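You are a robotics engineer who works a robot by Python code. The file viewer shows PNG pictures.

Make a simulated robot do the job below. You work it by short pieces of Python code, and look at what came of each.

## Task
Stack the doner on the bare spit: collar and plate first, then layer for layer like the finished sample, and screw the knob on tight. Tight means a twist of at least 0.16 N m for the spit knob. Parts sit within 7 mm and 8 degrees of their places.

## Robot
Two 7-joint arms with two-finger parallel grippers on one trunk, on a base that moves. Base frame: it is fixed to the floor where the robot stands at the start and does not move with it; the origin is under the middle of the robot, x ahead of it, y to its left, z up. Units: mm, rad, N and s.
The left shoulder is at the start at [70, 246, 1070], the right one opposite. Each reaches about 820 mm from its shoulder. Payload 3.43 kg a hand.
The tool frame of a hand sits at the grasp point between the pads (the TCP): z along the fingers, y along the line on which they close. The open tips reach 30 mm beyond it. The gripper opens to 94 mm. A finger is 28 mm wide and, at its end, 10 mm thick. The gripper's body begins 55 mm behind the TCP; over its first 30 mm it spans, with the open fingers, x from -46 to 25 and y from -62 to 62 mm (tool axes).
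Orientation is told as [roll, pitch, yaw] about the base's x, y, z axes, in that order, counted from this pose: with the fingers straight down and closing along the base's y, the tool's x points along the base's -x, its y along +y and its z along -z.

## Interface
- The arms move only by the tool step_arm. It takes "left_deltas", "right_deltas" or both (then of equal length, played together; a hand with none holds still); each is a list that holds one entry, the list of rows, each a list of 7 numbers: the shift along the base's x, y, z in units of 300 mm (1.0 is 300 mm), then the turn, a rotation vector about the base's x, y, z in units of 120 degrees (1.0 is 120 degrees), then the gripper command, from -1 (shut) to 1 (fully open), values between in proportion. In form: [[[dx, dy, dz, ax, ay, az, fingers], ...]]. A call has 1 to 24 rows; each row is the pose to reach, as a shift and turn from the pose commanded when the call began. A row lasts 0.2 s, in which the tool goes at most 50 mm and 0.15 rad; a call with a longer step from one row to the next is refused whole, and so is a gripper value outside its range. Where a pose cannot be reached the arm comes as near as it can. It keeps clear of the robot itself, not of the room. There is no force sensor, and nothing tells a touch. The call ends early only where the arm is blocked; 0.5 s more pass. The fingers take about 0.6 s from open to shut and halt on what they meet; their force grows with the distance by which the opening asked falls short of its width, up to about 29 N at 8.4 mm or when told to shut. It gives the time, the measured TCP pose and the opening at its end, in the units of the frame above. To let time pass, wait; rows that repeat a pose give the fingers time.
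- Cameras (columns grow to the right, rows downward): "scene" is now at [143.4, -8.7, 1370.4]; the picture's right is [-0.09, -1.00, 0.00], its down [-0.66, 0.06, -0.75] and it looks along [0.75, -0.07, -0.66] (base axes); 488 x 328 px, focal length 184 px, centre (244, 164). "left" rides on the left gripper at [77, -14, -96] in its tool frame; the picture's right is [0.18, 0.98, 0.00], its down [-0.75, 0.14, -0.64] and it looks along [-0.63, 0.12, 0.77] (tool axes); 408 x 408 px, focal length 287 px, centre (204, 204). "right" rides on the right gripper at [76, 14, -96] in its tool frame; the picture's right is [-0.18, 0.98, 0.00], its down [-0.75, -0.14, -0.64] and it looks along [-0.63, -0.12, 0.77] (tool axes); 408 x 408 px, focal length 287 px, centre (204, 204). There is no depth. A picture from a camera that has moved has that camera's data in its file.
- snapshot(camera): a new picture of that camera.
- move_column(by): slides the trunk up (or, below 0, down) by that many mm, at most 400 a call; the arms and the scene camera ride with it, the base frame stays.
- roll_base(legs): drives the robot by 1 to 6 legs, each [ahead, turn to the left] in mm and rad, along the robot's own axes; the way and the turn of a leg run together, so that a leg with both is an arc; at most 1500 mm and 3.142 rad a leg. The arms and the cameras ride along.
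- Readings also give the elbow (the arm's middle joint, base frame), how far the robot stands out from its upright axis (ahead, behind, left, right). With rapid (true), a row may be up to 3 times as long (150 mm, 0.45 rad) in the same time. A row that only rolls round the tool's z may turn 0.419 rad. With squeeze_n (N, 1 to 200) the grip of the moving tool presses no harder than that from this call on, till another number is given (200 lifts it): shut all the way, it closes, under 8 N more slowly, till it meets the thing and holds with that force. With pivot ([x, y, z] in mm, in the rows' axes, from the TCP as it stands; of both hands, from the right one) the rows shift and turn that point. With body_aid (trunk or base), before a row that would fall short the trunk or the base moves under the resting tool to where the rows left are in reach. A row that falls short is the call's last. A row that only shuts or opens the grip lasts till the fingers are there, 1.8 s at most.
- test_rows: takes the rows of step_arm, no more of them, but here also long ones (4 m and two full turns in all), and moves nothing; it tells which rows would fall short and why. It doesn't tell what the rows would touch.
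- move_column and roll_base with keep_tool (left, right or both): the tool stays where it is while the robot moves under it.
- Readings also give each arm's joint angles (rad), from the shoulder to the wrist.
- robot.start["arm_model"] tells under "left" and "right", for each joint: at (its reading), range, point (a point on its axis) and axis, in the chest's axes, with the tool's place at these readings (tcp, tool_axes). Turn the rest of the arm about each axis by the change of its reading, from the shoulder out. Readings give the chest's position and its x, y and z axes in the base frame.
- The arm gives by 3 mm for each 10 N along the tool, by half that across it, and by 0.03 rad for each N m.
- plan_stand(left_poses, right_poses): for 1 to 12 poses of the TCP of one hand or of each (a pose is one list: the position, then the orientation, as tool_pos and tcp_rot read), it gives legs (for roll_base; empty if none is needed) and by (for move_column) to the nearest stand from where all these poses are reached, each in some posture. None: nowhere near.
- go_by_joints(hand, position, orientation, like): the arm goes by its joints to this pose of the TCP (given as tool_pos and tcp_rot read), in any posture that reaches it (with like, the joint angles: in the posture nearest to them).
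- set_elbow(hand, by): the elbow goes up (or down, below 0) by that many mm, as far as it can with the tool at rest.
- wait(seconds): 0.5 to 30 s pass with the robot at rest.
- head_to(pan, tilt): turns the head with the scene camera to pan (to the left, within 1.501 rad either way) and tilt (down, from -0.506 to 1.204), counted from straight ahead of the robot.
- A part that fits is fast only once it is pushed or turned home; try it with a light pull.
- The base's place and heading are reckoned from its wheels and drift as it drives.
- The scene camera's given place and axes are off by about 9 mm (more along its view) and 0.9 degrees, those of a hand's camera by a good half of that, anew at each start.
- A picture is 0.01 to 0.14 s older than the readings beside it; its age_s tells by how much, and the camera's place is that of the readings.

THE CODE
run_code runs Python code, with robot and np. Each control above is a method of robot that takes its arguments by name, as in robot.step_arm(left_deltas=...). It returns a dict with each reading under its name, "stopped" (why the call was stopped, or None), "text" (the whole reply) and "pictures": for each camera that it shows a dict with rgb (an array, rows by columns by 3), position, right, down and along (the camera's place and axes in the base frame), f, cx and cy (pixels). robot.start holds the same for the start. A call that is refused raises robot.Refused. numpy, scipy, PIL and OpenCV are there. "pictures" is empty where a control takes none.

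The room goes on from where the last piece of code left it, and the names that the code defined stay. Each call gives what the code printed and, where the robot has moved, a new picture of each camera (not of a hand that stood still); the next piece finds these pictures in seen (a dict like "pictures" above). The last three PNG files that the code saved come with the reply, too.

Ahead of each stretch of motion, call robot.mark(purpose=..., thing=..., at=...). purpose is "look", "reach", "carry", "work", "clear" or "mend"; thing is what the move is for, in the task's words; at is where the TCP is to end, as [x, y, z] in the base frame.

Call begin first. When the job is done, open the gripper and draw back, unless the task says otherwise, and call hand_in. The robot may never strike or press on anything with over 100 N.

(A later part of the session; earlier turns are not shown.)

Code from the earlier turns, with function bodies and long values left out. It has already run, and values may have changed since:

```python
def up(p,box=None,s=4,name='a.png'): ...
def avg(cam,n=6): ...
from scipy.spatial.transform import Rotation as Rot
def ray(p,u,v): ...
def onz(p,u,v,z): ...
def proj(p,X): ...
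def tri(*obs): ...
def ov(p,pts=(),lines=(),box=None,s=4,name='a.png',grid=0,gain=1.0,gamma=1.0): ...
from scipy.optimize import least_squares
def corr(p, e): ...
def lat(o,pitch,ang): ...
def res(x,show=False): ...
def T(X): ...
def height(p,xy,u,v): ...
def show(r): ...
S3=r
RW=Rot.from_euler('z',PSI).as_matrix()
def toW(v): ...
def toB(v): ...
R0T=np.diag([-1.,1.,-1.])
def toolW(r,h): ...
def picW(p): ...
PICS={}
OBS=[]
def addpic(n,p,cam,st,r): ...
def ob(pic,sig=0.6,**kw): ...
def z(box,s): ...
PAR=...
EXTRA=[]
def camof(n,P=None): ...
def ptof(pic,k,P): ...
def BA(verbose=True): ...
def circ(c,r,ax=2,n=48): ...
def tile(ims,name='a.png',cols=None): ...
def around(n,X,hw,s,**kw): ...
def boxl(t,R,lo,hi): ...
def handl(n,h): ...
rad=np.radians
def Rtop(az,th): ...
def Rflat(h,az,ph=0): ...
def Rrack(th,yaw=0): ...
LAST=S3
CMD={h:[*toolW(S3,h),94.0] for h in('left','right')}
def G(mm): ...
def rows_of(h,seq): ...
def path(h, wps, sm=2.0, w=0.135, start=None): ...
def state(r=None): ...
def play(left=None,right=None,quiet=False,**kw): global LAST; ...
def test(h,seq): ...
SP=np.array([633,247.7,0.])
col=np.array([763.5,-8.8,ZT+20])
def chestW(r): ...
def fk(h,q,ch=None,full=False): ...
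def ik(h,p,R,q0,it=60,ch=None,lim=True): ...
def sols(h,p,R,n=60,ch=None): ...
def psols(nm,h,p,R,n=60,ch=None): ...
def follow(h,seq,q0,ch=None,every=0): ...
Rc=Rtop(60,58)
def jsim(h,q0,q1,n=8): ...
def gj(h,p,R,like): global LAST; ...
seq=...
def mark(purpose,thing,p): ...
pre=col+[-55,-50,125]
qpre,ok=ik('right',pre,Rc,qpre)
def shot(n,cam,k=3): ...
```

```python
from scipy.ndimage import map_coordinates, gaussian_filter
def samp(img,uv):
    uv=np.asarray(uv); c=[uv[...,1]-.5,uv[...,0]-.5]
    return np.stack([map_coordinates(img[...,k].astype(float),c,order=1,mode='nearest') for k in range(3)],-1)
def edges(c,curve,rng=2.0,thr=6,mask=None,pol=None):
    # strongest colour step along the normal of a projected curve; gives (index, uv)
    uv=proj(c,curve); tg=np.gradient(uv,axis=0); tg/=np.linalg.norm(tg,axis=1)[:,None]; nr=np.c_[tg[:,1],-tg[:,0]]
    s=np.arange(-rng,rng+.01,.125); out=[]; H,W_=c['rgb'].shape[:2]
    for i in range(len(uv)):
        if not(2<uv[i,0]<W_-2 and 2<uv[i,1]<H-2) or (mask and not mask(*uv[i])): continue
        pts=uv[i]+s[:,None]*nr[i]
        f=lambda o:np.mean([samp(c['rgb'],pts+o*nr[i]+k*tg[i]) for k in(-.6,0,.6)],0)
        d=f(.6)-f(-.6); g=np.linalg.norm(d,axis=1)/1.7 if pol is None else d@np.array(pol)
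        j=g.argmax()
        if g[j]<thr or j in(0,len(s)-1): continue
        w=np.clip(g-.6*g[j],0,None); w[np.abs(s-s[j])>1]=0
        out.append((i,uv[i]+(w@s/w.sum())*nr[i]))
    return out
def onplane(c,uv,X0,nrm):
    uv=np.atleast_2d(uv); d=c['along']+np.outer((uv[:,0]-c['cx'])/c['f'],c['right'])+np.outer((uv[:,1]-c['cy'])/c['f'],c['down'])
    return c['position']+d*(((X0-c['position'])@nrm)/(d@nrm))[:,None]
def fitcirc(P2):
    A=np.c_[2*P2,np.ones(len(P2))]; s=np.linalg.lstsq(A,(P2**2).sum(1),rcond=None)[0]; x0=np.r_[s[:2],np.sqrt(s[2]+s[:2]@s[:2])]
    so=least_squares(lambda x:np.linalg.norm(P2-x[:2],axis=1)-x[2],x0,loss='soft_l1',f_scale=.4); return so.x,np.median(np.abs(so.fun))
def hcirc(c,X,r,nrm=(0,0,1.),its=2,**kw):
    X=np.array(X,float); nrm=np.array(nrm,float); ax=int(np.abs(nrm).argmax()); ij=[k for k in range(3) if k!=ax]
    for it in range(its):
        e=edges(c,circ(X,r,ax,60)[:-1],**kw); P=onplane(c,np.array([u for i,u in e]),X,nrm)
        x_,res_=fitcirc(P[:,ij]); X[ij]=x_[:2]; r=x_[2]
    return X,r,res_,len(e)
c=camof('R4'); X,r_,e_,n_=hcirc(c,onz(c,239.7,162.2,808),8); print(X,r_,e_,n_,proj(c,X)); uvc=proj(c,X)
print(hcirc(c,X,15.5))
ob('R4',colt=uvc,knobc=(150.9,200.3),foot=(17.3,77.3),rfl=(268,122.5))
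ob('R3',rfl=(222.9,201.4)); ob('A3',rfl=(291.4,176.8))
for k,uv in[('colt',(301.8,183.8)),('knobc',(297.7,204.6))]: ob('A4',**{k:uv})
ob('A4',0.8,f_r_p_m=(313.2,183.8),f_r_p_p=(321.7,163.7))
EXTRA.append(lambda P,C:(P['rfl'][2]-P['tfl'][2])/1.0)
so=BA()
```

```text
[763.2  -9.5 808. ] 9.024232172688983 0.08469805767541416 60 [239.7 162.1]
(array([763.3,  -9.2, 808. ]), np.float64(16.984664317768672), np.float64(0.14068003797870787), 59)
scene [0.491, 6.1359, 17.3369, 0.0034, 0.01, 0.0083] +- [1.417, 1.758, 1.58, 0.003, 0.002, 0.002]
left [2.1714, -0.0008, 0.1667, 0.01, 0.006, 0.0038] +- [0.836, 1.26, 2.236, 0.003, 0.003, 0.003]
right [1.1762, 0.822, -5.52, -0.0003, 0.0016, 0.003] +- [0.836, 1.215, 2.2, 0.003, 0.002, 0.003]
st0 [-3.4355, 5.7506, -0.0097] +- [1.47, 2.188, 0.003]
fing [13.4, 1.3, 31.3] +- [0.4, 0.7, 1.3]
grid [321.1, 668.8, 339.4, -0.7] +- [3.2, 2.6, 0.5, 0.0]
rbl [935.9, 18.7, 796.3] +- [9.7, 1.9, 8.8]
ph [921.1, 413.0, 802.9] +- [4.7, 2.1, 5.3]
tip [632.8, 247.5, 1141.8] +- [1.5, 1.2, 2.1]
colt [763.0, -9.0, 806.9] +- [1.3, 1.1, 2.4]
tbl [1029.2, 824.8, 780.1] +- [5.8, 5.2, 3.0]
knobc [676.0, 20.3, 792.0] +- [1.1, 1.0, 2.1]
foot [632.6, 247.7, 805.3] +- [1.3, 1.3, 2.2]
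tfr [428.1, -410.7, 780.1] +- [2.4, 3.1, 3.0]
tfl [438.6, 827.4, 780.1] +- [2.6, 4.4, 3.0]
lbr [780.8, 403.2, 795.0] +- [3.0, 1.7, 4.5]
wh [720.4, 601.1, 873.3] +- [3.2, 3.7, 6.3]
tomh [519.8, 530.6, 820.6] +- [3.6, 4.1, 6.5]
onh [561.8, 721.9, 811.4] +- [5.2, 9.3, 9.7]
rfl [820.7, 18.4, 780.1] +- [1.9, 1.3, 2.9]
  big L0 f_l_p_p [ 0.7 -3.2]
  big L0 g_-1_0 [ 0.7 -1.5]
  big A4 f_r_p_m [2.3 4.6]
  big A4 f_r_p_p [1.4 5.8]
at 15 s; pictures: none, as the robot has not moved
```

```python
OBS[:]=[o for o in OBS if not(o[0]=='A4' and o[1].startswith('f_'))]
ob('A4',0.8,f_r_m_m=(313.2,183.8),f_r_m_p=(321.7,163.7))
so=BA(False); ZT=PAR['tfl'][2]; print(ZT,PAR['colt'],PAR['tip'],PAR['right'].round(4).tolist(),PAR['fing'])
dirv=lambda az:np.array([np.cos(rad(az)),np.sin(rad(az)),0])
gp=np.r_[PAR['colt'][:2],ZT+32]-13*dirv(60)
mark('reach','collar',gp)
s=path('right',[(gp+[0,0,35]-12*dirv(60),None,58,35),(gp,None,58,14)])
r=play(right=s)
shot('R5','right',2)
def grip(h,mm,N=None):
    kw={} if N is None else dict(squeeze_n=N)
    return play(**{h:[(CMD[h][0],CMD[h][1],mm)]},**kw)
c=camof('R5'); X,r_,e_,n_=hcirc(c,PAR['colt'],9,rng=4); print(X,r_,e_,n_); ob('R5',colt=proj(c,X))
if np.linalg.norm(X-PAR['colt'])<3:
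    r=grip('right',0,20); shot('R6','right',2)
    tile([ov(camof(n),[PAR['colt']],box=(60,60,360,300),s=2.5,name=None) for n in('R5','R6')])
```

```text
780.3178926725998 [763.4  -9.1 807.3] [ 632.7  247.6 1143. ] [1.1874, 1.167, -6.6995, -0.0004, 0.0018, 0.0023] [13.6  1.5 30.1]
  left tcp [ 654.9  430.1 1181.7] err [ 0.1 -0.2  0. ] [0.0, 0.0, 0.0] open 94.0 q [2.833, 0.414, 0.508, 1.66, 0.005, -1.695, 1.023] elbow [ 351.9  575.5 1400. ]
  right tcp [756.9 -20.5 813.3] err [ 0.1 -0.1  1. ] [-0.001, 0.0, 0.002] open 57.7 q [1.389, 1.066, 1.122, 1.492, 0.037, -0.545, 1.44] elbow [ 420.1 -263.8 1107.7]
  t 16.9 chest z 1149.7
[764.2  -9.8 807.3] 9.324947240980322 0.08444566569564049 60
  left tcp [ 655.   430.2 1181.7] err [ 0.2 -0.2  0. ] [0.0, 0.0, 0.0] open 94.0 q [2.833, 0.414, 0.508, 1.66, 0.005, -1.695, 1.023] elbow [ 351.9  575.5 1400. ]
  right tcp [756.6 -20.6 812.9] err [-0.3 -0.3  0.6] [-0.001, 0.0, 0.002] open 31.8 q [1.388, 1.066, 1.122, 1.494, 0.038, -0.545, 1.438] elbow [ 421.2 -261.3 1107.6]
  t 18.6 chest z 1149.7
at 19 s; pictures: scene, right, a.png
```

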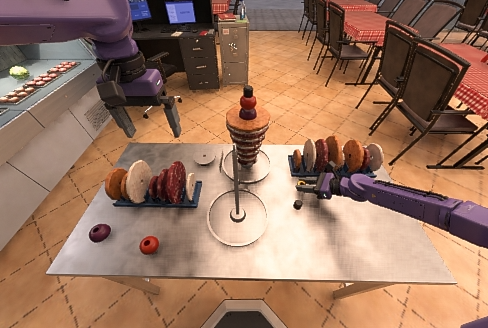

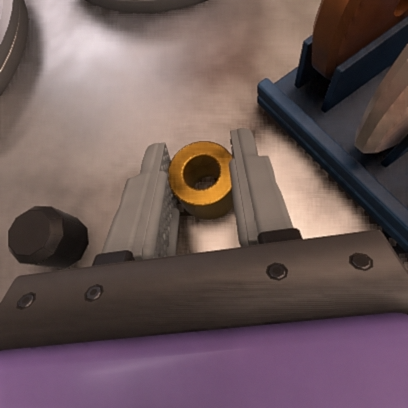

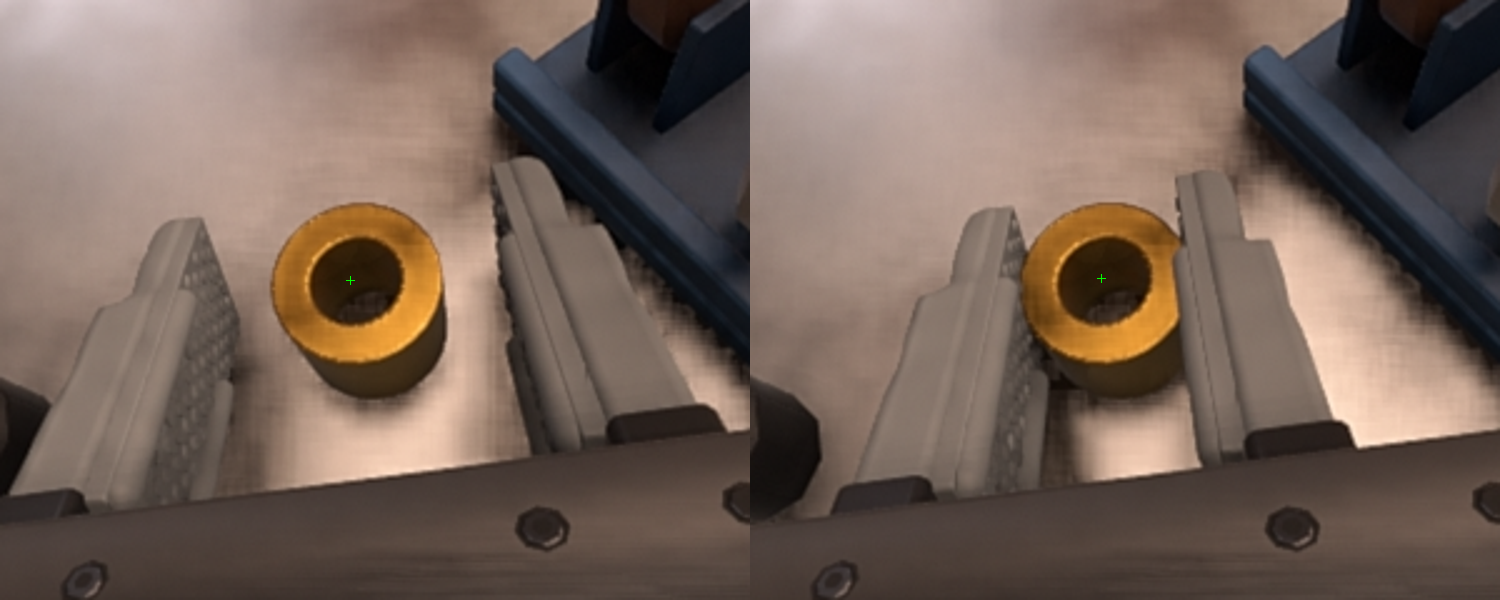

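```python
c=camof('R6'); X,r_,e_,n_=hcirc(c,PAR['colt'],9,rng=4); t,R=PICS['R6']['tool']['right']; inh=R.T@(X-t); print(X,r_,inh)
Rs=Rtop(105,58); tip=PAR['tip']
tg=tip+[0,0,27+22]-Rs@inh-55*dirv(105)
mark('carry','collar',tg)
s=path('right',[(CMD['right'][0]+[0,0,25],None,None,20),(CMD['right'][0]+[-15,0,170],Rtop(70,58)),(tg+[12,-50,-8],Rtop(100,58)),(tg,Rs,None,30)])
r=play(right=s)
shot('R7','right');shot('A7','scene',4)
ov(camof('R7'),[PAR[k] for k in('tip','foot')],box=(60,0,360,280),s=4.5,name='a.png',grid=20)
ov(camof('A7'),[PAR[k] for k in('tip','foot')],box=(200,70,360,250),s=6,name='b.png',grid=10)
```

```text
[763.6  -9.8 807.3] 9.375310254652351 [ 2.1  0.7 13.9]
  left tcp [ 655.   430.3 1181.6] err [ 0.2 -0.  -0.1] [0.0, 0.0, 0.0] open 94.0 q [2.833, 0.412, 0.508, 1.66, 0.005, -1.696, 1.023] elbow [ 350.9  569.8 1402.5]
  right tcp [ 648.7  182.4 1195.4] err [-0.8  0.5 -2.1] [0.002, -0.003, -0.002] open 31.7 q [2.182, 0.792, 1.213, 1.688, 0.126, -1.304, 2.316] elbow [ 449.3 -202.4 1268.1]
  t 22.1 chest z 1149.8
at 22 s; pictures: scene, right, a.png, b.png
```

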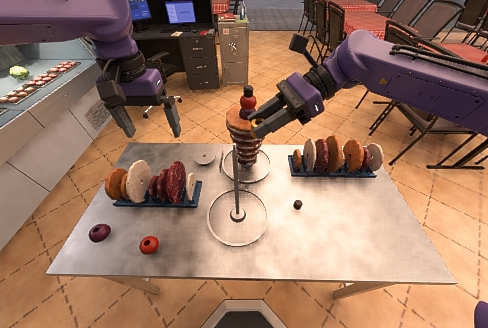

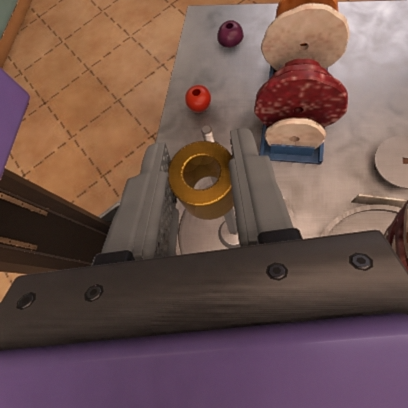

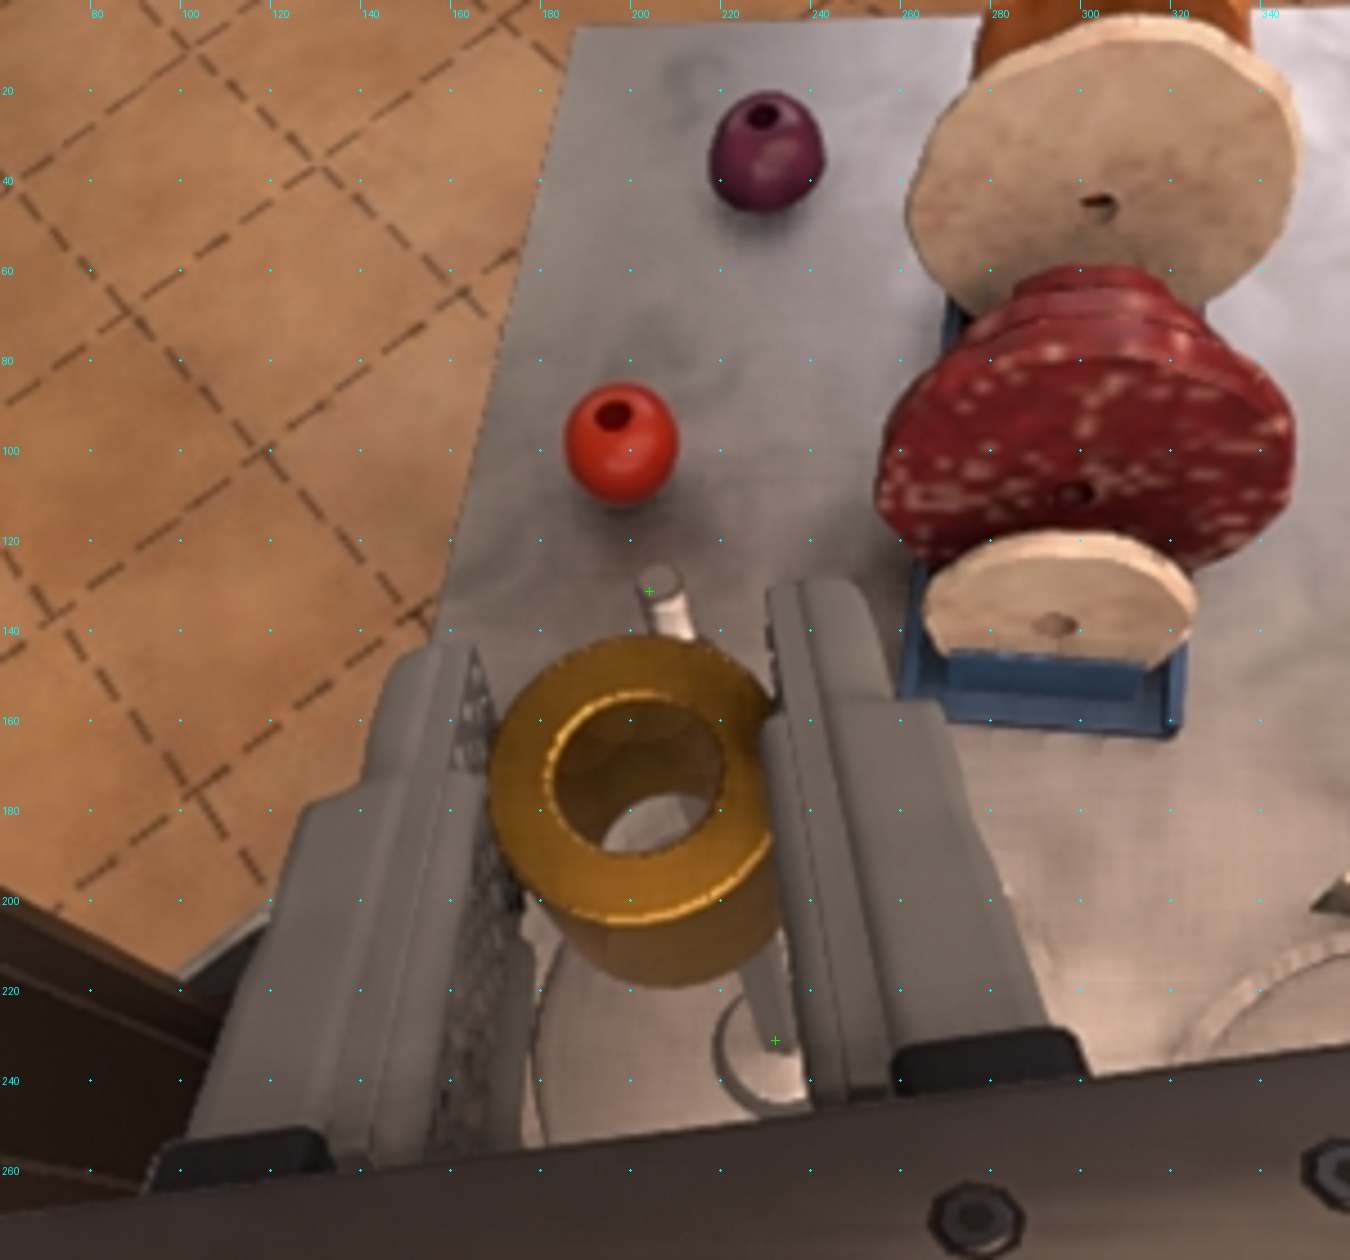

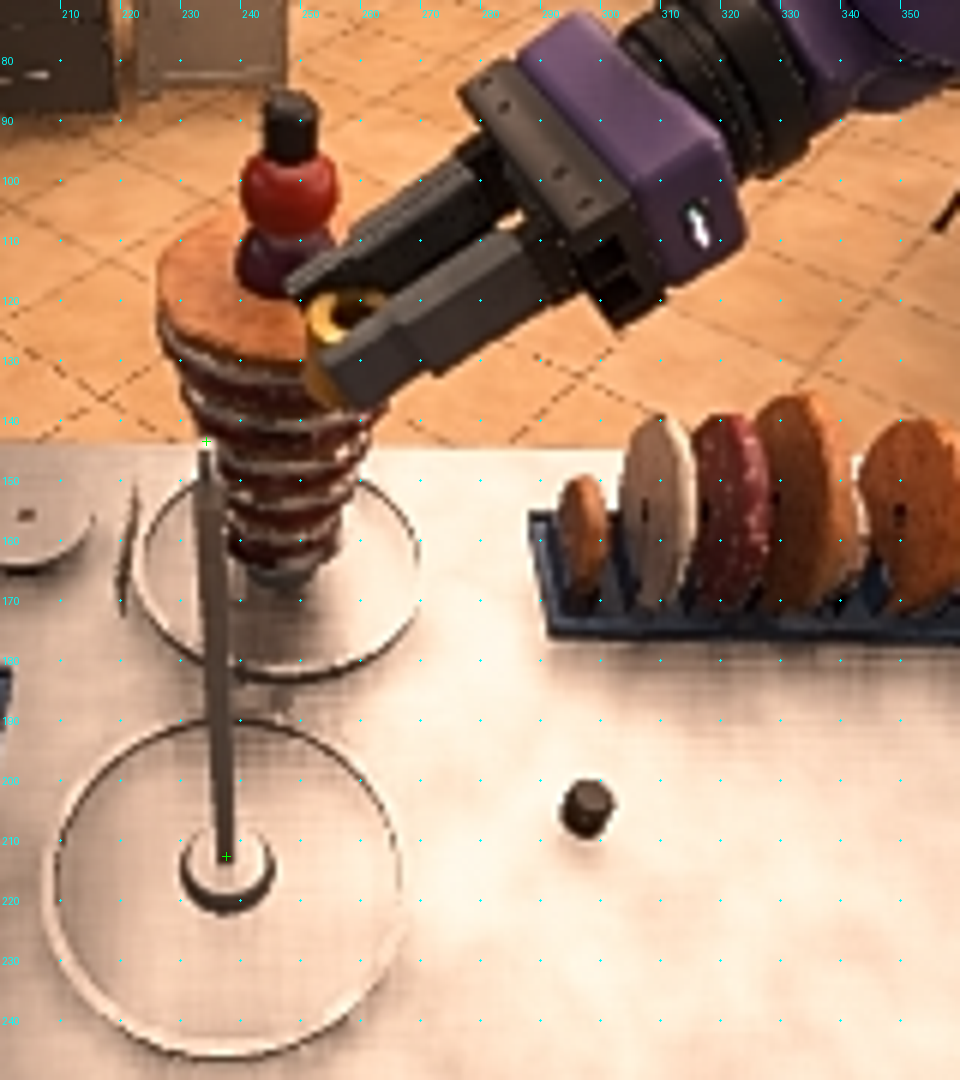

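```python
_ptof=ptof
def ptof(pic,k,P):
    if k.startswith('h_'):
        t,R=PICS[pic]['tool'][{'l':'left','r':'right'}[k[2]]]; return t+R@P[k]
    return _ptof(pic,k,P)
q=z((60,0),4.5)
ob('R7',tip=q(660,582),tomh=q(613,415),onh=q(763,116),wh=q(1099,208),tfl=q(575,27))
c=camof('R7'); t,R=PICS['R7']['tool']['right']; X,r_,e_,n_=hcirc(c,t+R@inh,9,rng=3); print(X,r_,R.T@(X-t)); 
ob('R7',h_r_col=proj(c,X)); PAR['h_r_col']=inh.copy()
X2,r2,e2,n2=hcirc(c,PAR['foot']-[0,0,8],24,rng=3,mask=lambda u,v:u<236 and v<247); print('hub',X2,r2,e2,n2)
tile([around('R7',PAR['tip'],18,20,grid=5),around('R7',PAR['foot'],18,20,grid=5),around('A7',t+R@inh,18,20,grid=5,pts=[t+R@inh]),around('A7',PAR['tip'],18,20,grid=5,gamma=0.7)],cols=2)
```

```text
[ 646.8  197.  1189.8] 9.35387198272148 [ 3.   1.8 15.4]
hub [630.1 247.2 798. ] 24.28371963069273 0.5243729601627116 30
at 22 s; pictures: a.png
```

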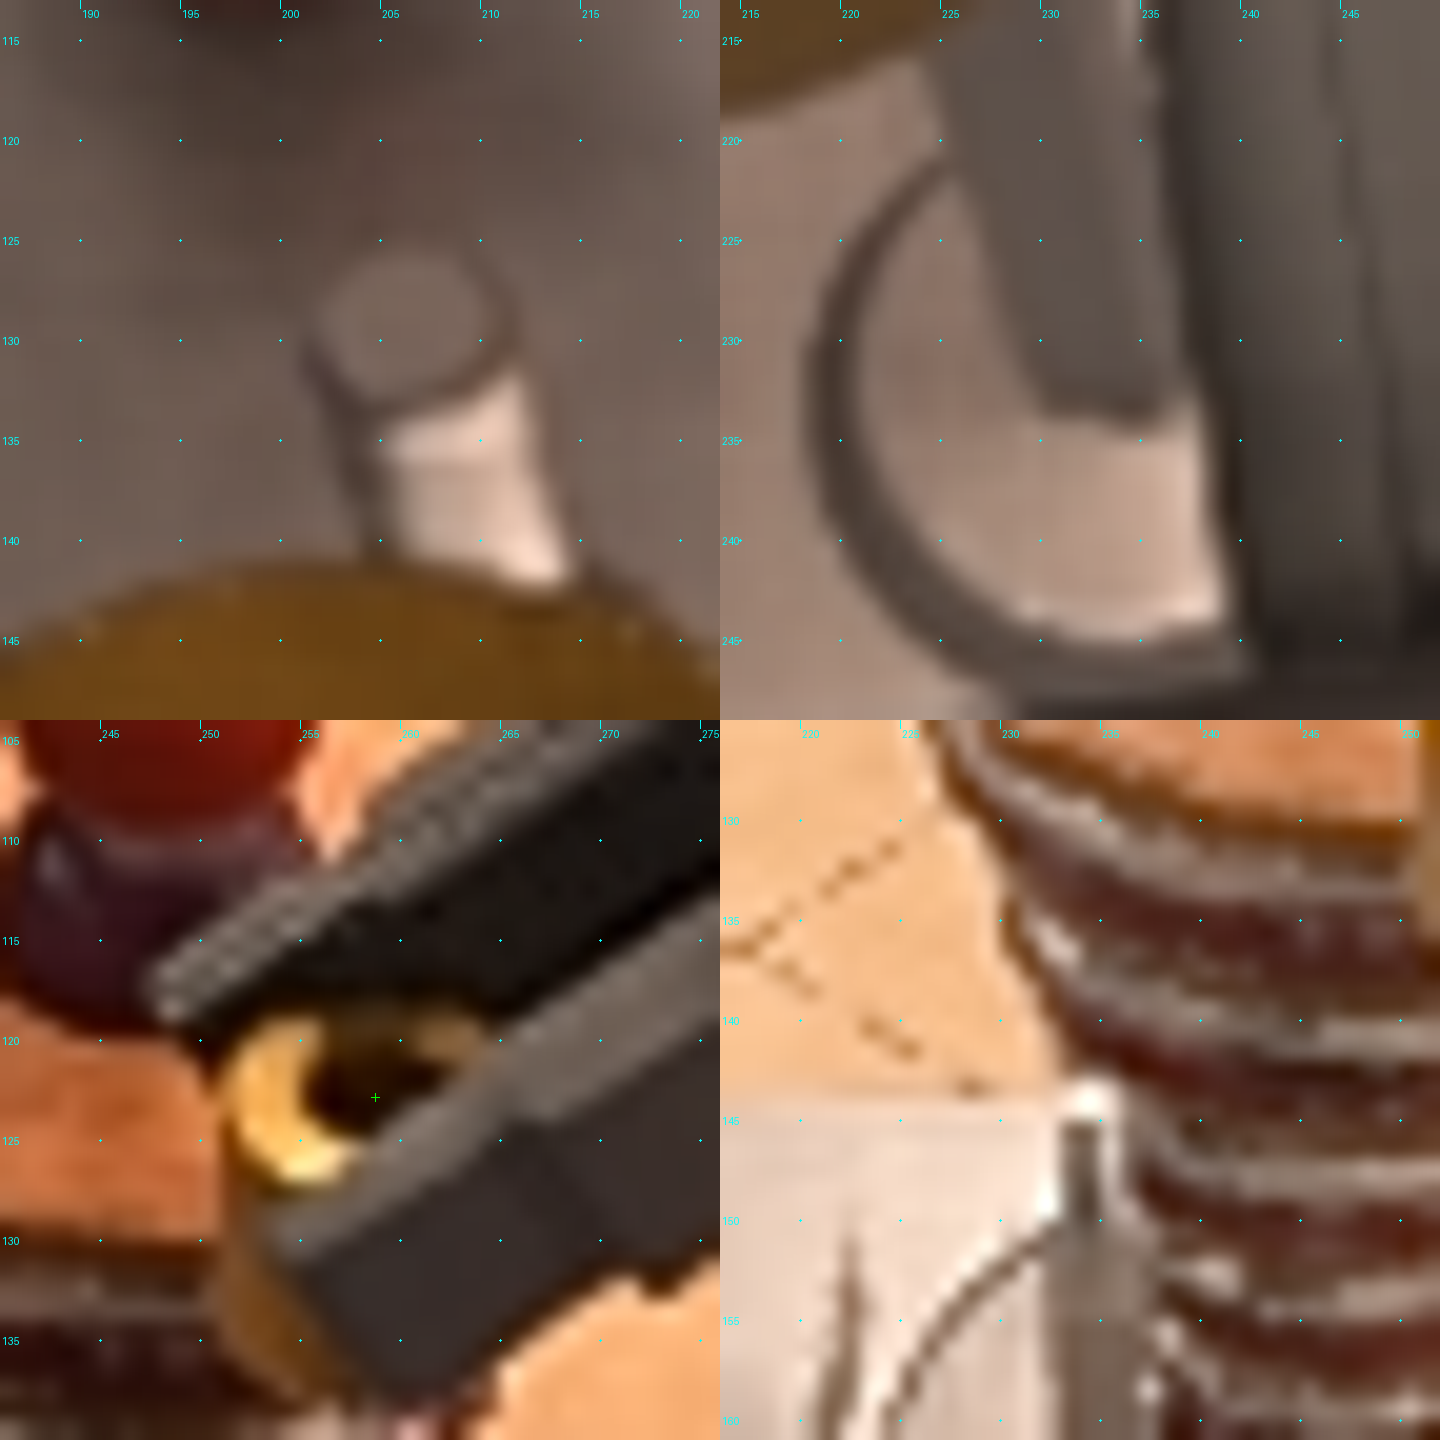

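```python
r=robot.snapshot(camera='right'); print(r['text']); print(r.keys())
for n in PICS:
    d=PICS[n]
    if d['cam']!='scene':
        t,R=d['tool'][d['cam']]; print(n,R.T@(d['p']['position']-t),np.round(R.T@d['p']['along'],4).tolist(),np.round(R.T@d['p']['right'],4).tolist())
print(PICS['R7']['p']['position'],toW(r['pictures']['right']['position']))
```

```text
taken
dict_keys(['stopped', 'text', 'taken', 'pictures'])
L0 [ 76.5 -14.1 -98.1] [-0.632, 0.1192, 0.7659] [0.1846, 0.9828, -0.0006]
R0 [ 75.9  13.7 -97.3] [-0.6296, -0.1183, 0.7679] [-0.1832, 0.9831, 0.0012]
L1 [ 76.3 -13.7 -95.9] [-0.6303, 0.1201, 0.7671] [0.185, 0.9827, -0.002]
R1 [ 76.3  15.5 -97.2] [-0.6314, -0.1184, 0.7664] [-0.1828, 0.9832, 0.0012]
L3 [ 77.6 -15.4 -99.4] [-0.6315, 0.119, 0.7662] [0.186, 0.9825, 0.0006]
R3 [ 75.8  13.2 -95.9] [-0.6308, -0.1167, 0.7671] [-0.1821, 0.9833, -0.0001]
R4 [ 76.2  12.9 -96.1] [-0.6303, -0.1178, 0.7673] [-0.1846, 0.9829, -0.0008]
R5 [ 75.7  14.  -97.4] [-0.6326, -0.1176, 0.7656] [-0.1829, 0.9832, -0.0002]
R6 [ 75.7  14.  -97.4] [-0.6326, -0.1174, 0.7656] [-0.1833, 0.9831, -0.0006]
R7 [ 77.4  15.6 -97.9] [-0.6308, -0.1191, 0.7667] [-0.1841, 0.9829, 0.0012]
[ 674.2  145.6 1312.9] [ 674.2  145.6 1312.9]
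at 22 s; pictures: none, as the robot has not moved
```

```python
def Bof(p):
    B=np.stack([p['right'],p['down'],p['along']],1).astype(float); U,_,Vt=np.linalg.svd(B); return U@Vt
MOUNT={}
for h in('left','right'):
    ds=[d for d in PICS.values() if d['cam']==h]
    MOUNT[h]=(np.mean([d['tool'][h][1].T@(d['p']['position']-d['tool'][h][0]) for d in ds],0),Rot.from_matrix([d['tool'][h][1].T@Bof(d['p']) for d in ds]).mean().as_matrix())
print(MOUNT['left'][0],MOUNT['right'][0])
MOUNT['left']=(np.array([76.7,-14.2,-96.8]),MOUNT['left'][1]); MOUNT['right']=(np.array([76.2,14.0,-96.6]),MOUNT['right'][1])
def fuse(n,cmd=None):
    d=PICS[n]; h=d['cam']
    if h=='scene' or d.get('fused'): return
    t,R=d['tool'][h]; mp,mR=MOUNT[h]; R2=Bof(d['p'])@mR.T; Rf=Rot.from_matrix([R,R2]).mean().as_matrix(); t2=d['p']['position']-Rf@mp
    ts=[t,t2]+([cmd] if cmd is not None and np.linalg.norm(cmd-(t+t2)/2)<3 else []); tf=np.mean(ts,0)
    d['raw']=(t,t2,cmd); d['tool'][h]=(tf,Rf); p=dict(d['p']); p['position']=tf+Rf@mp; p['right'],p['down'],p['along']=(Rf@mR).T; d['p']=p; d['fused']=True
for n in PICS: fuse(n,{'R4':pre,'R5':gp,'R6':gp,'R7':tg}.get(n))
for n in('R4','R5','R6','R7'): print(n,PICS[n]['raw'])
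for n in('A3','A4','A7'): print(n,PICS[n]['p']['position'],PICS[n]['p']['along'].round(4).tolist(),PICS[n]['p']['right'].round(4).tolist())
import cv2
def shift(a,b,box):
    f=lambda p:np.float32(np.asarray(p['rgb'])[box[1]:box[3],box[0]:box[2]].mean(2))
    M=np.eye(2,3,dtype=np.float32); cv2.findTransformECC(f(a),f(b),M,cv2.MOTION_TRANSLATION,(3,50,1e-6),None,1); return M[:,2]
for n in('A4','A7'): print(n,[shift(PICS['A3']['p'],PICS[n]['p'],b).round(2).tolist() for b in[(80,160,205,262),(200,185,275,252),(185,5,250,85)]])
```

```text
[ 76.8 -14.4 -97.8] [ 76.2  14.1 -97. ]
R4 (array([708.8, -59.2, 926. ]), array([708.1, -58.2, 925.7]), array([708.5, -58.8, 926. ]))
R5 (array([756.9, -20.5, 813.3]), array([756.4, -21.4, 813.3]), array([756.9, -20.3, 812.3]))
R6 (array([756.6, -20.6, 812.9]), array([756. , -21.5, 812.9]), array([756.9, -20.3, 812.3]))
R7 (array([ 648.7,  182.4, 1195.4]), array([ 650.3,  182.4, 1197.1]), array([ 649.6,  181.9, 1197.5]))
A3 [ 318.8  223.5 1439. ] [0.6578, 0.0149, -0.753] [0.0227, -0.9998, 0.0]
A4 [ 318.9  223.3 1437.5] [0.6578, 0.0149, -0.753] [0.0225, -0.9997, -0.0001]
A7 [ 319.   223.6 1438. ] [0.6578, 0.0148, -0.7531] [0.0224, -0.9997, 0.0001]
A4 [[-0.23999999463558197, -0.1899999976158142], [-0.05999999865889549, -0.20999999344348907], [-0.09000000357627869, -0.14000000059604645]]
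A7 [[-0.17000000178813934, -0.15000000596046448], [-0.019999999552965164, -0.11999999731779099], [-0.09000000357627869, -0.14000000059604645]]
at 22 s; pictures: none, as the robot has not moved
```

```python
def shot(n,cam,k=3):
    p=avg(cam,k); addpic(n,p,cam,1,LAST); fuse(n,CMD[cam][0].copy() if cam!='scene' else None); return camof(n)
ob('R7',0.4,tip=(206.4,129.3)); ob('R7',foot=(233.5,231.0)); ob('A7',0.5,h_r_col=(258.6,122.6),tip=(234.3,144.0),foot=(237.5,213.0),wh=(141.9,180.7),tomh=(146.9,242.9),onh=(95.9,230.0),knobc=(297.8,204.7),tfl=(45.7,273.5))
c=camof('R6'); X,r_,e_,n_=hcirc(c,PAR['colt'],9,rng=4); ob('R6',0.3,h_r_col=proj(c,X),colt=proj(c,X))
EXTRA.append(lambda P,C:(ptof('R6','h_r_col',P)-P['colt'])/0.5)
ob('R6',rfl=(257.5,104.5)); OBS[:]=[o for o in OBS if not(o[0]=='R6' and o[1]=='rfl')]
# fingertip corners at other openings
ob('R5',1.5,f_r_m_m=(60+204/2.5,60+218/2.5),f_r_m_p=(60+492/2.5,60+165/2.5))
so=BA()
print(PAR['d_R7'],PAR['d_A7'])
```

```text
scene [0.0892, 4.7537, 16.8477, 0.0034, 0.0101, 0.0076] +- [1.149, 1.25, 1.189, 0.002, 0.002, 0.002]
left [2.2185, 1.9252, -0.3777, 0.0097, 0.0056, 0.0044] +- [0.795, 1.017, 1.715, 0.002, 0.003, 0.003]
right [0.9281, 2.024, -5.9903, 0.0017, 0.001, 0.0031] +- [0.586, 0.74, 1.433, 0.002, 0.002, 0.002]
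st0 [-2.7953, 5.9963, -0.0095] +- [1.298, 1.726, 0.002]
fing [13.4, 0.9, 29.8] +- [0.3, 0.5, 0.9]
grid [321.3, 669.0, 339.6, -0.7] +- [2.3, 2.3, 0.5, 0.0]
rbl [936.8, 18.3, 796.3] +- [9.7, 1.7, 8.7]
ph [924.0, 414.0, 801.6] +- [4.5, 1.9, 5.0]
tip [633.0, 248.1, 1142.8] +- [0.6, 0.8, 1.1]
colt [763.4, -9.5, 807.6] +- [0.6, 0.8, 1.3]
tbl [1029.7, 825.1, 780.4] +- [4.8, 4.6, 2.5]
knobc [676.3, 19.9, 792.3] +- [0.8, 0.8, 1.6]
foot [632.9, 248.2, 805.5] +- [0.7, 0.9, 1.6]
tfr [428.4, -411.9, 780.4] +- [2.1, 2.7, 2.5]
tfl [438.9, 827.4, 780.4] +- [1.7, 3.2, 2.4]
lbr [783.4, 404.3, 793.3] +- [2.6, 1.6, 4.2]
wh [724.8, 604.8, 868.6] +- [1.6, 2.4, 2.9]
tomh [519.1, 530.0, 822.6] +- [1.2, 1.8, 2.5]
onh [563.0, 723.8, 810.1] +- [1.6, 3.3, 3.3]
rfl [821.2, 18.0, 780.3] +- [1.4, 1.2, 2.4]
h_r_col [2.8, 0.3, 13.8] +- [0.8, 0.5, 1.2]
  big L0 f_l_p_m [0.2 3.1]
  big L0 g_-1_0 [ 0.7 -1.6]
[ 0.   0.2  0.1  0.  -0.  -0. ] [ 0.1 -0.  -0.   0.  -0.  -0. ]
at 22 s; pictures: none, as the robot has not moved
```

```python
inh=PAR['h_r_col'].copy(); tip=PAR['tip'].copy()
at=lambda ztop:np.r_[tip[:2],ztop]-Rs@inh
mark('carry','collar',at(tip[2]+12))
s=path('right',[(at(tip[2]+45),None,None,25),(at(tip[2]+12),None,None,10)])
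r=play(right=s)
shot('R8','right');shot('A8','scene',4)
c=camof('R8'); t,R=PICS['R8']['tool']['right']; print(t+R@inh)
tile([around('R8',t+R@inh,50,7,pts=[tip,t+R@inh],lines=[circ(t+R@inh,9),circ(tip,3.5)],gamma=0.7,grid=10),around('R8',t+R@inh,50,7,gamma=0.6,grid=10),around('A8',tip,25,14,gamma=0.7,pts=[t+R@inh])],cols=2)
```

```text
left tcp [ 655.   430.3 1181.6] err [ 0.2 -0.  -0.1] [0.0, 0.0, 0.0] open 94.0 q [2.833, 0.414, 0.508, 1.658, 0.007, -1.696, 1.023] elbow [ 351.8  570.2 1402.2]
  right tcp [ 635.9  236.7 1160.1] err [-0.2  1.4  0.3] [0.0, -0.002, -0.002] open 31.7 q [2.133, 0.696, 1.206, 1.752, 0.051, -1.098, 2.251] elbow [ 470.8 -184.3 1270.2]
  t 24.2 chest z 1149.6
[ 633.   248.8 1155.1]
at 24 s; pictures: scene, right, a.png
```

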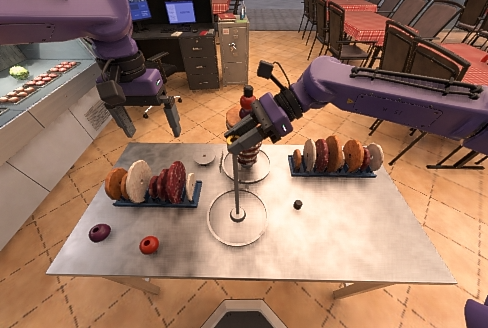

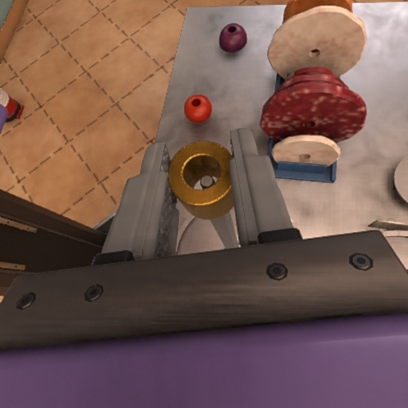

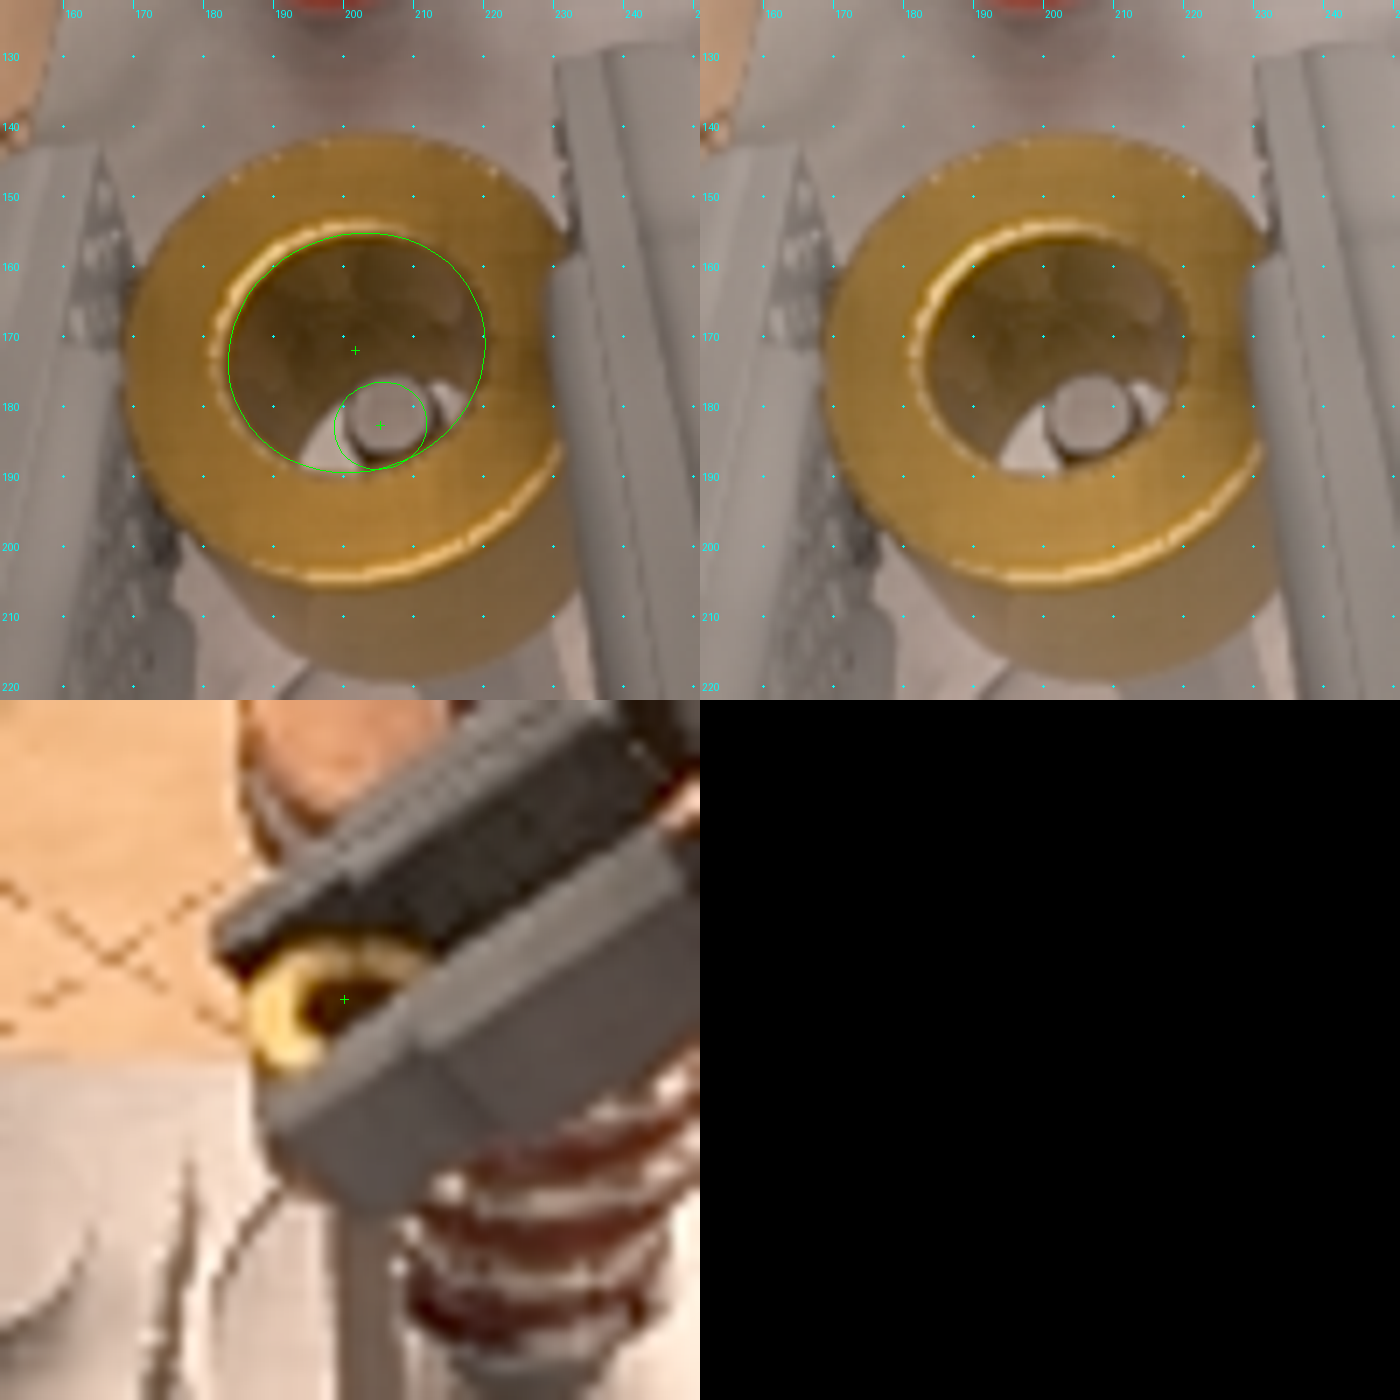

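```python
ob('R8',0.4,tip=(206.6,181.2))
tip[:2]+=[0.6,0.2]
s=path('right',[(at(tip[2]+9),None,None,4),(at(tip[2]-28),None,None,8)])
r=play(right=s)
shot('R9','right')
c=camof('R9'); t,R=PICS['R9']['tool']['right']; X,r_,e_,n_=hcirc(c,t+R@inh,9,rng=3); print(t+R@inh,R.T@(X-t),inh)
tile([around('R9',t+R@inh+[0,0,10],60,7,pts=[tip,t+R@inh],lines=[circ(t+R@inh,9),circ(tip,3.5)],gamma=0.7,grid=10)])
```

```text
left tcp [ 655.2  430.2 1181.6] err [ 0.4 -0.1 -0.1] [0.0, 0.0, 0.0] open 94.0 q [2.833, 0.414, 0.508, 1.658, 0.007, -1.696, 1.023] elbow [ 351.8  570.2 1402.2]
  right tcp [ 638.3  236.5 1120.4] err [1.5 1.  0.6] [0.0, -0.002, -0.002] open 31.7 q [2.075, 0.7, 1.168, 1.782, 0.014, -1.028, 2.162] elbow [ 474.2 -181.5 1255.1]
  t 26.1 chest z 1149.6
[ 634.9  248.6 1114.9] [ 2.8  0.4 13.9] [ 2.8  0.3 13.8]
at 26 s; pictures: scene, right, a.png
```

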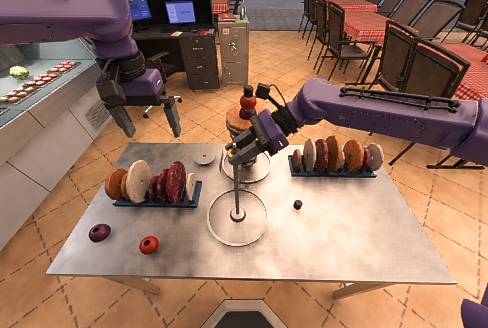

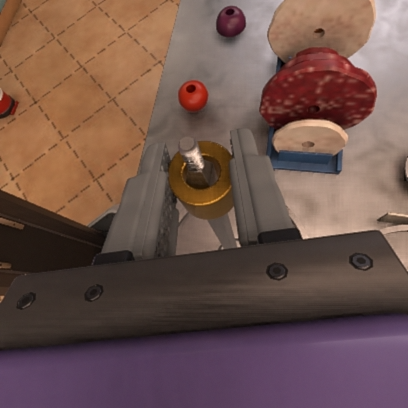

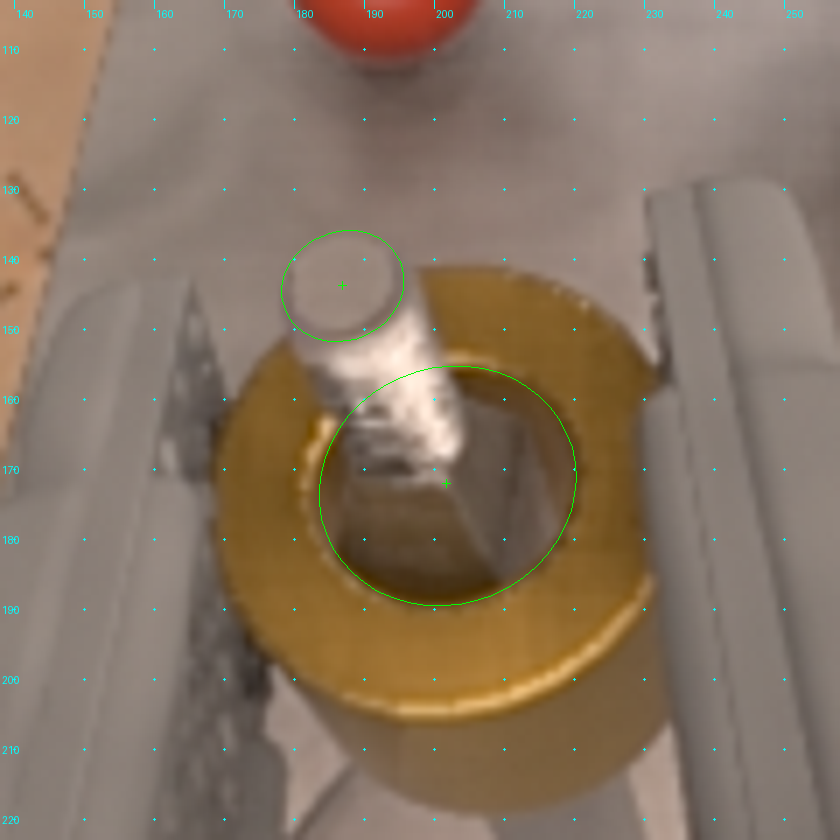

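```python
ob('R9',0.4,tip=(186.7,143.6))
tip[:2]=[632.8,248.0]
mark('carry','collar',at(833))
s=path('right',[(at(860),None,None,28),(at(833),None,None,9)])
r=play(right=s)
shot('R10','right');shot('A10','scene',4)
c=camof('R10'); t,R=PICS['R10']['tool']['right']; X,r_,e_,n_=hcirc(c,t+R@inh,17,rng=3,mask=lambda u,v:175<u<226); print(t+R@inh,R.T@(X-t),inh)
ov(c,[t+R@inh,PAR['foot']],[circ(t+R@inh,9),circ(PAR['foot'],25)],box=(0,0,408,290),s=3.5,name='a.png',grid=20)
ov(camof('A10'),[t+R@inh],box=(195,130,325,255),s=7,name='b.png')
```

```text
left tcp [ 655.3  430.1 1181.4] err [ 0.5 -0.2 -0.3] [0.0, 0.0, 0.0] open 94.0 q [2.831, 0.415, 0.508, 1.667, -0.002, -1.686, 1.021] elbow [ 351.5  574.5 1401.5]
  right tcp [635.6 236.1 837.6] err [-0.3  1.  -0.4] [0.0, -0.003, -0.003] open 31.7 q [1.445, 0.595, 1.121, 1.585, -0.195, -0.756, 1.625] elbow [ 512.7 -157.6 1106.6]
  t 29.5 chest z 1152.6
[632.8 248.6 833.1] [ 2.8 -0.1 13.8] [ 2.8  0.3 13.8]
at 30 s; pictures: scene, right, a.png, b.png
```

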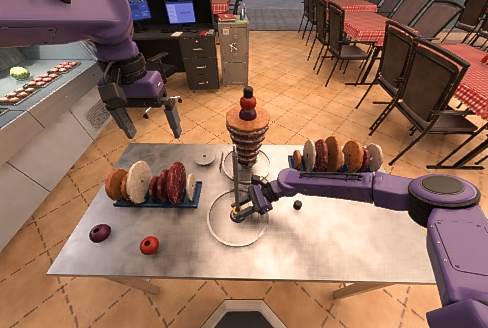

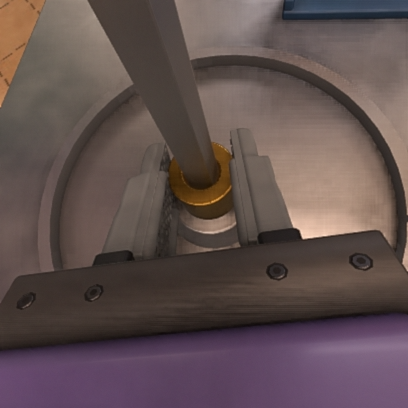

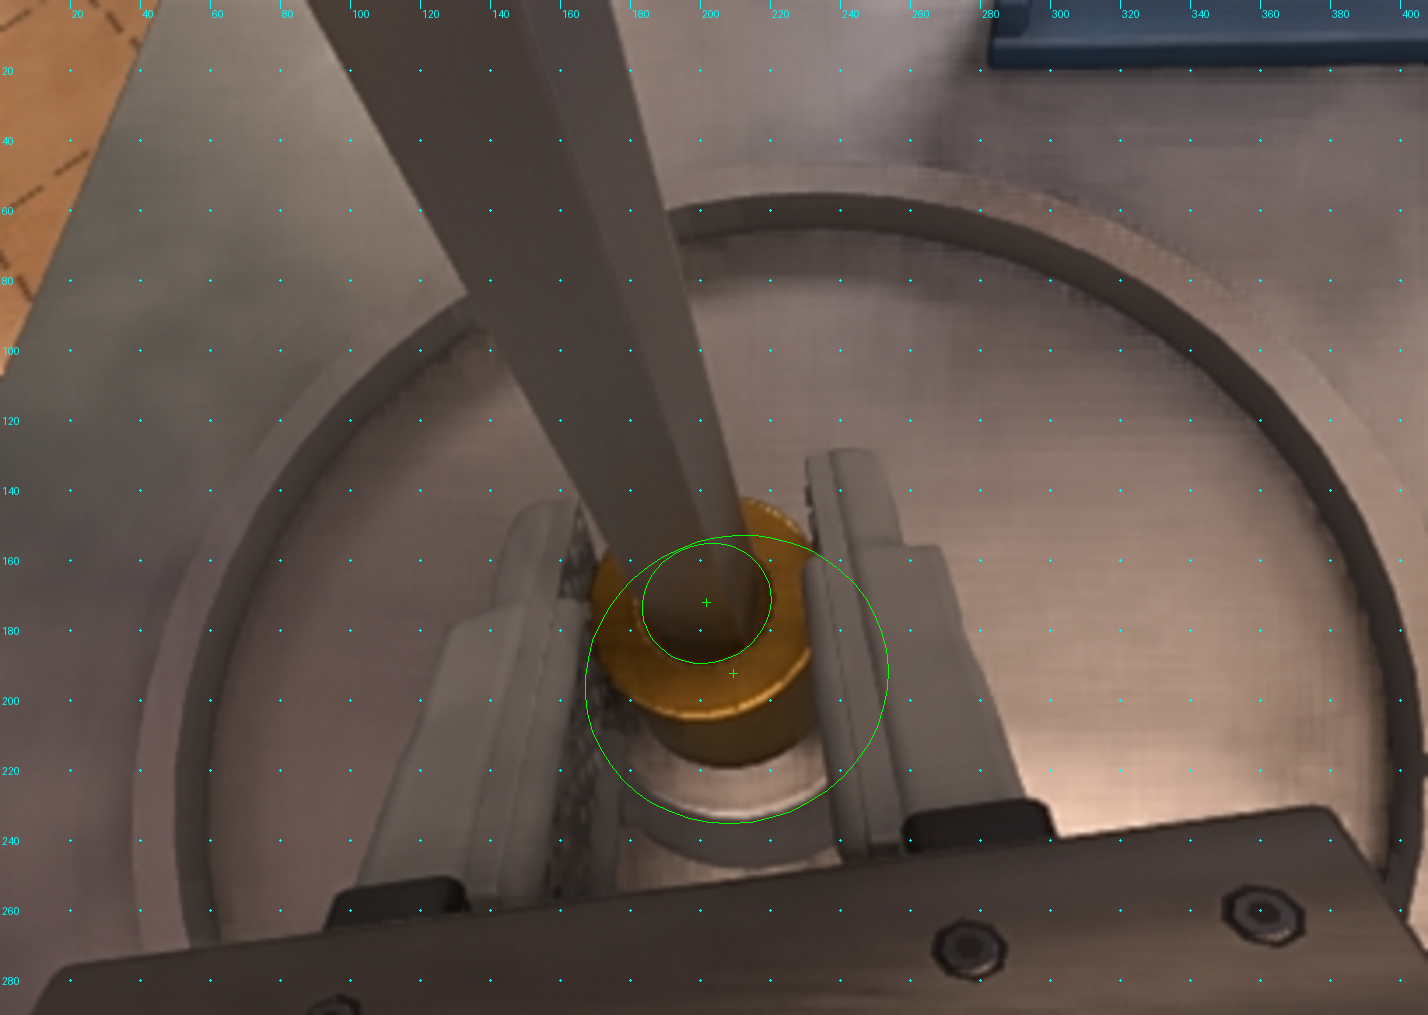

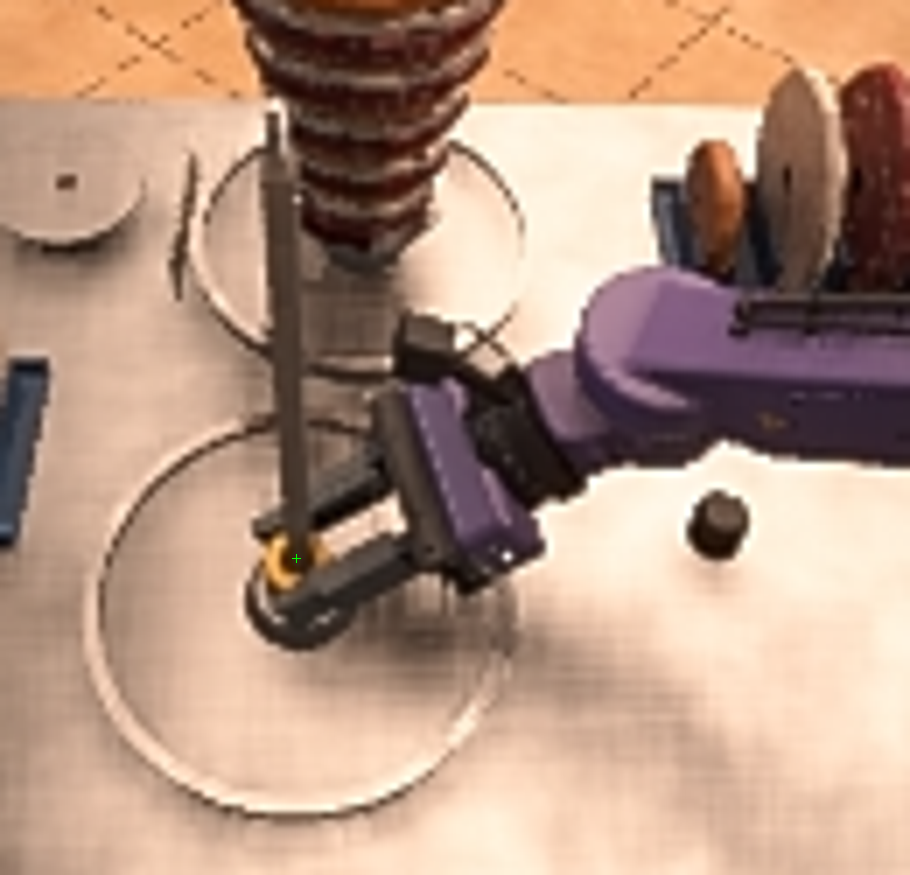

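```python
ov(camof('A7'),box=(280,125,392,185),s=13,name='a.png',grid=5,gamma=0.75)
ov(camof('R3'),box=(100,190,240,275),s=10,name='b.png',grid=10,gamma=0.75)
ov(camof('R1'),box=(105,215,220,270),s=12,name='c.png',grid=10,gamma=0.75)
```

```text
at 30 s; pictures: a.png, b.png, c.png
```

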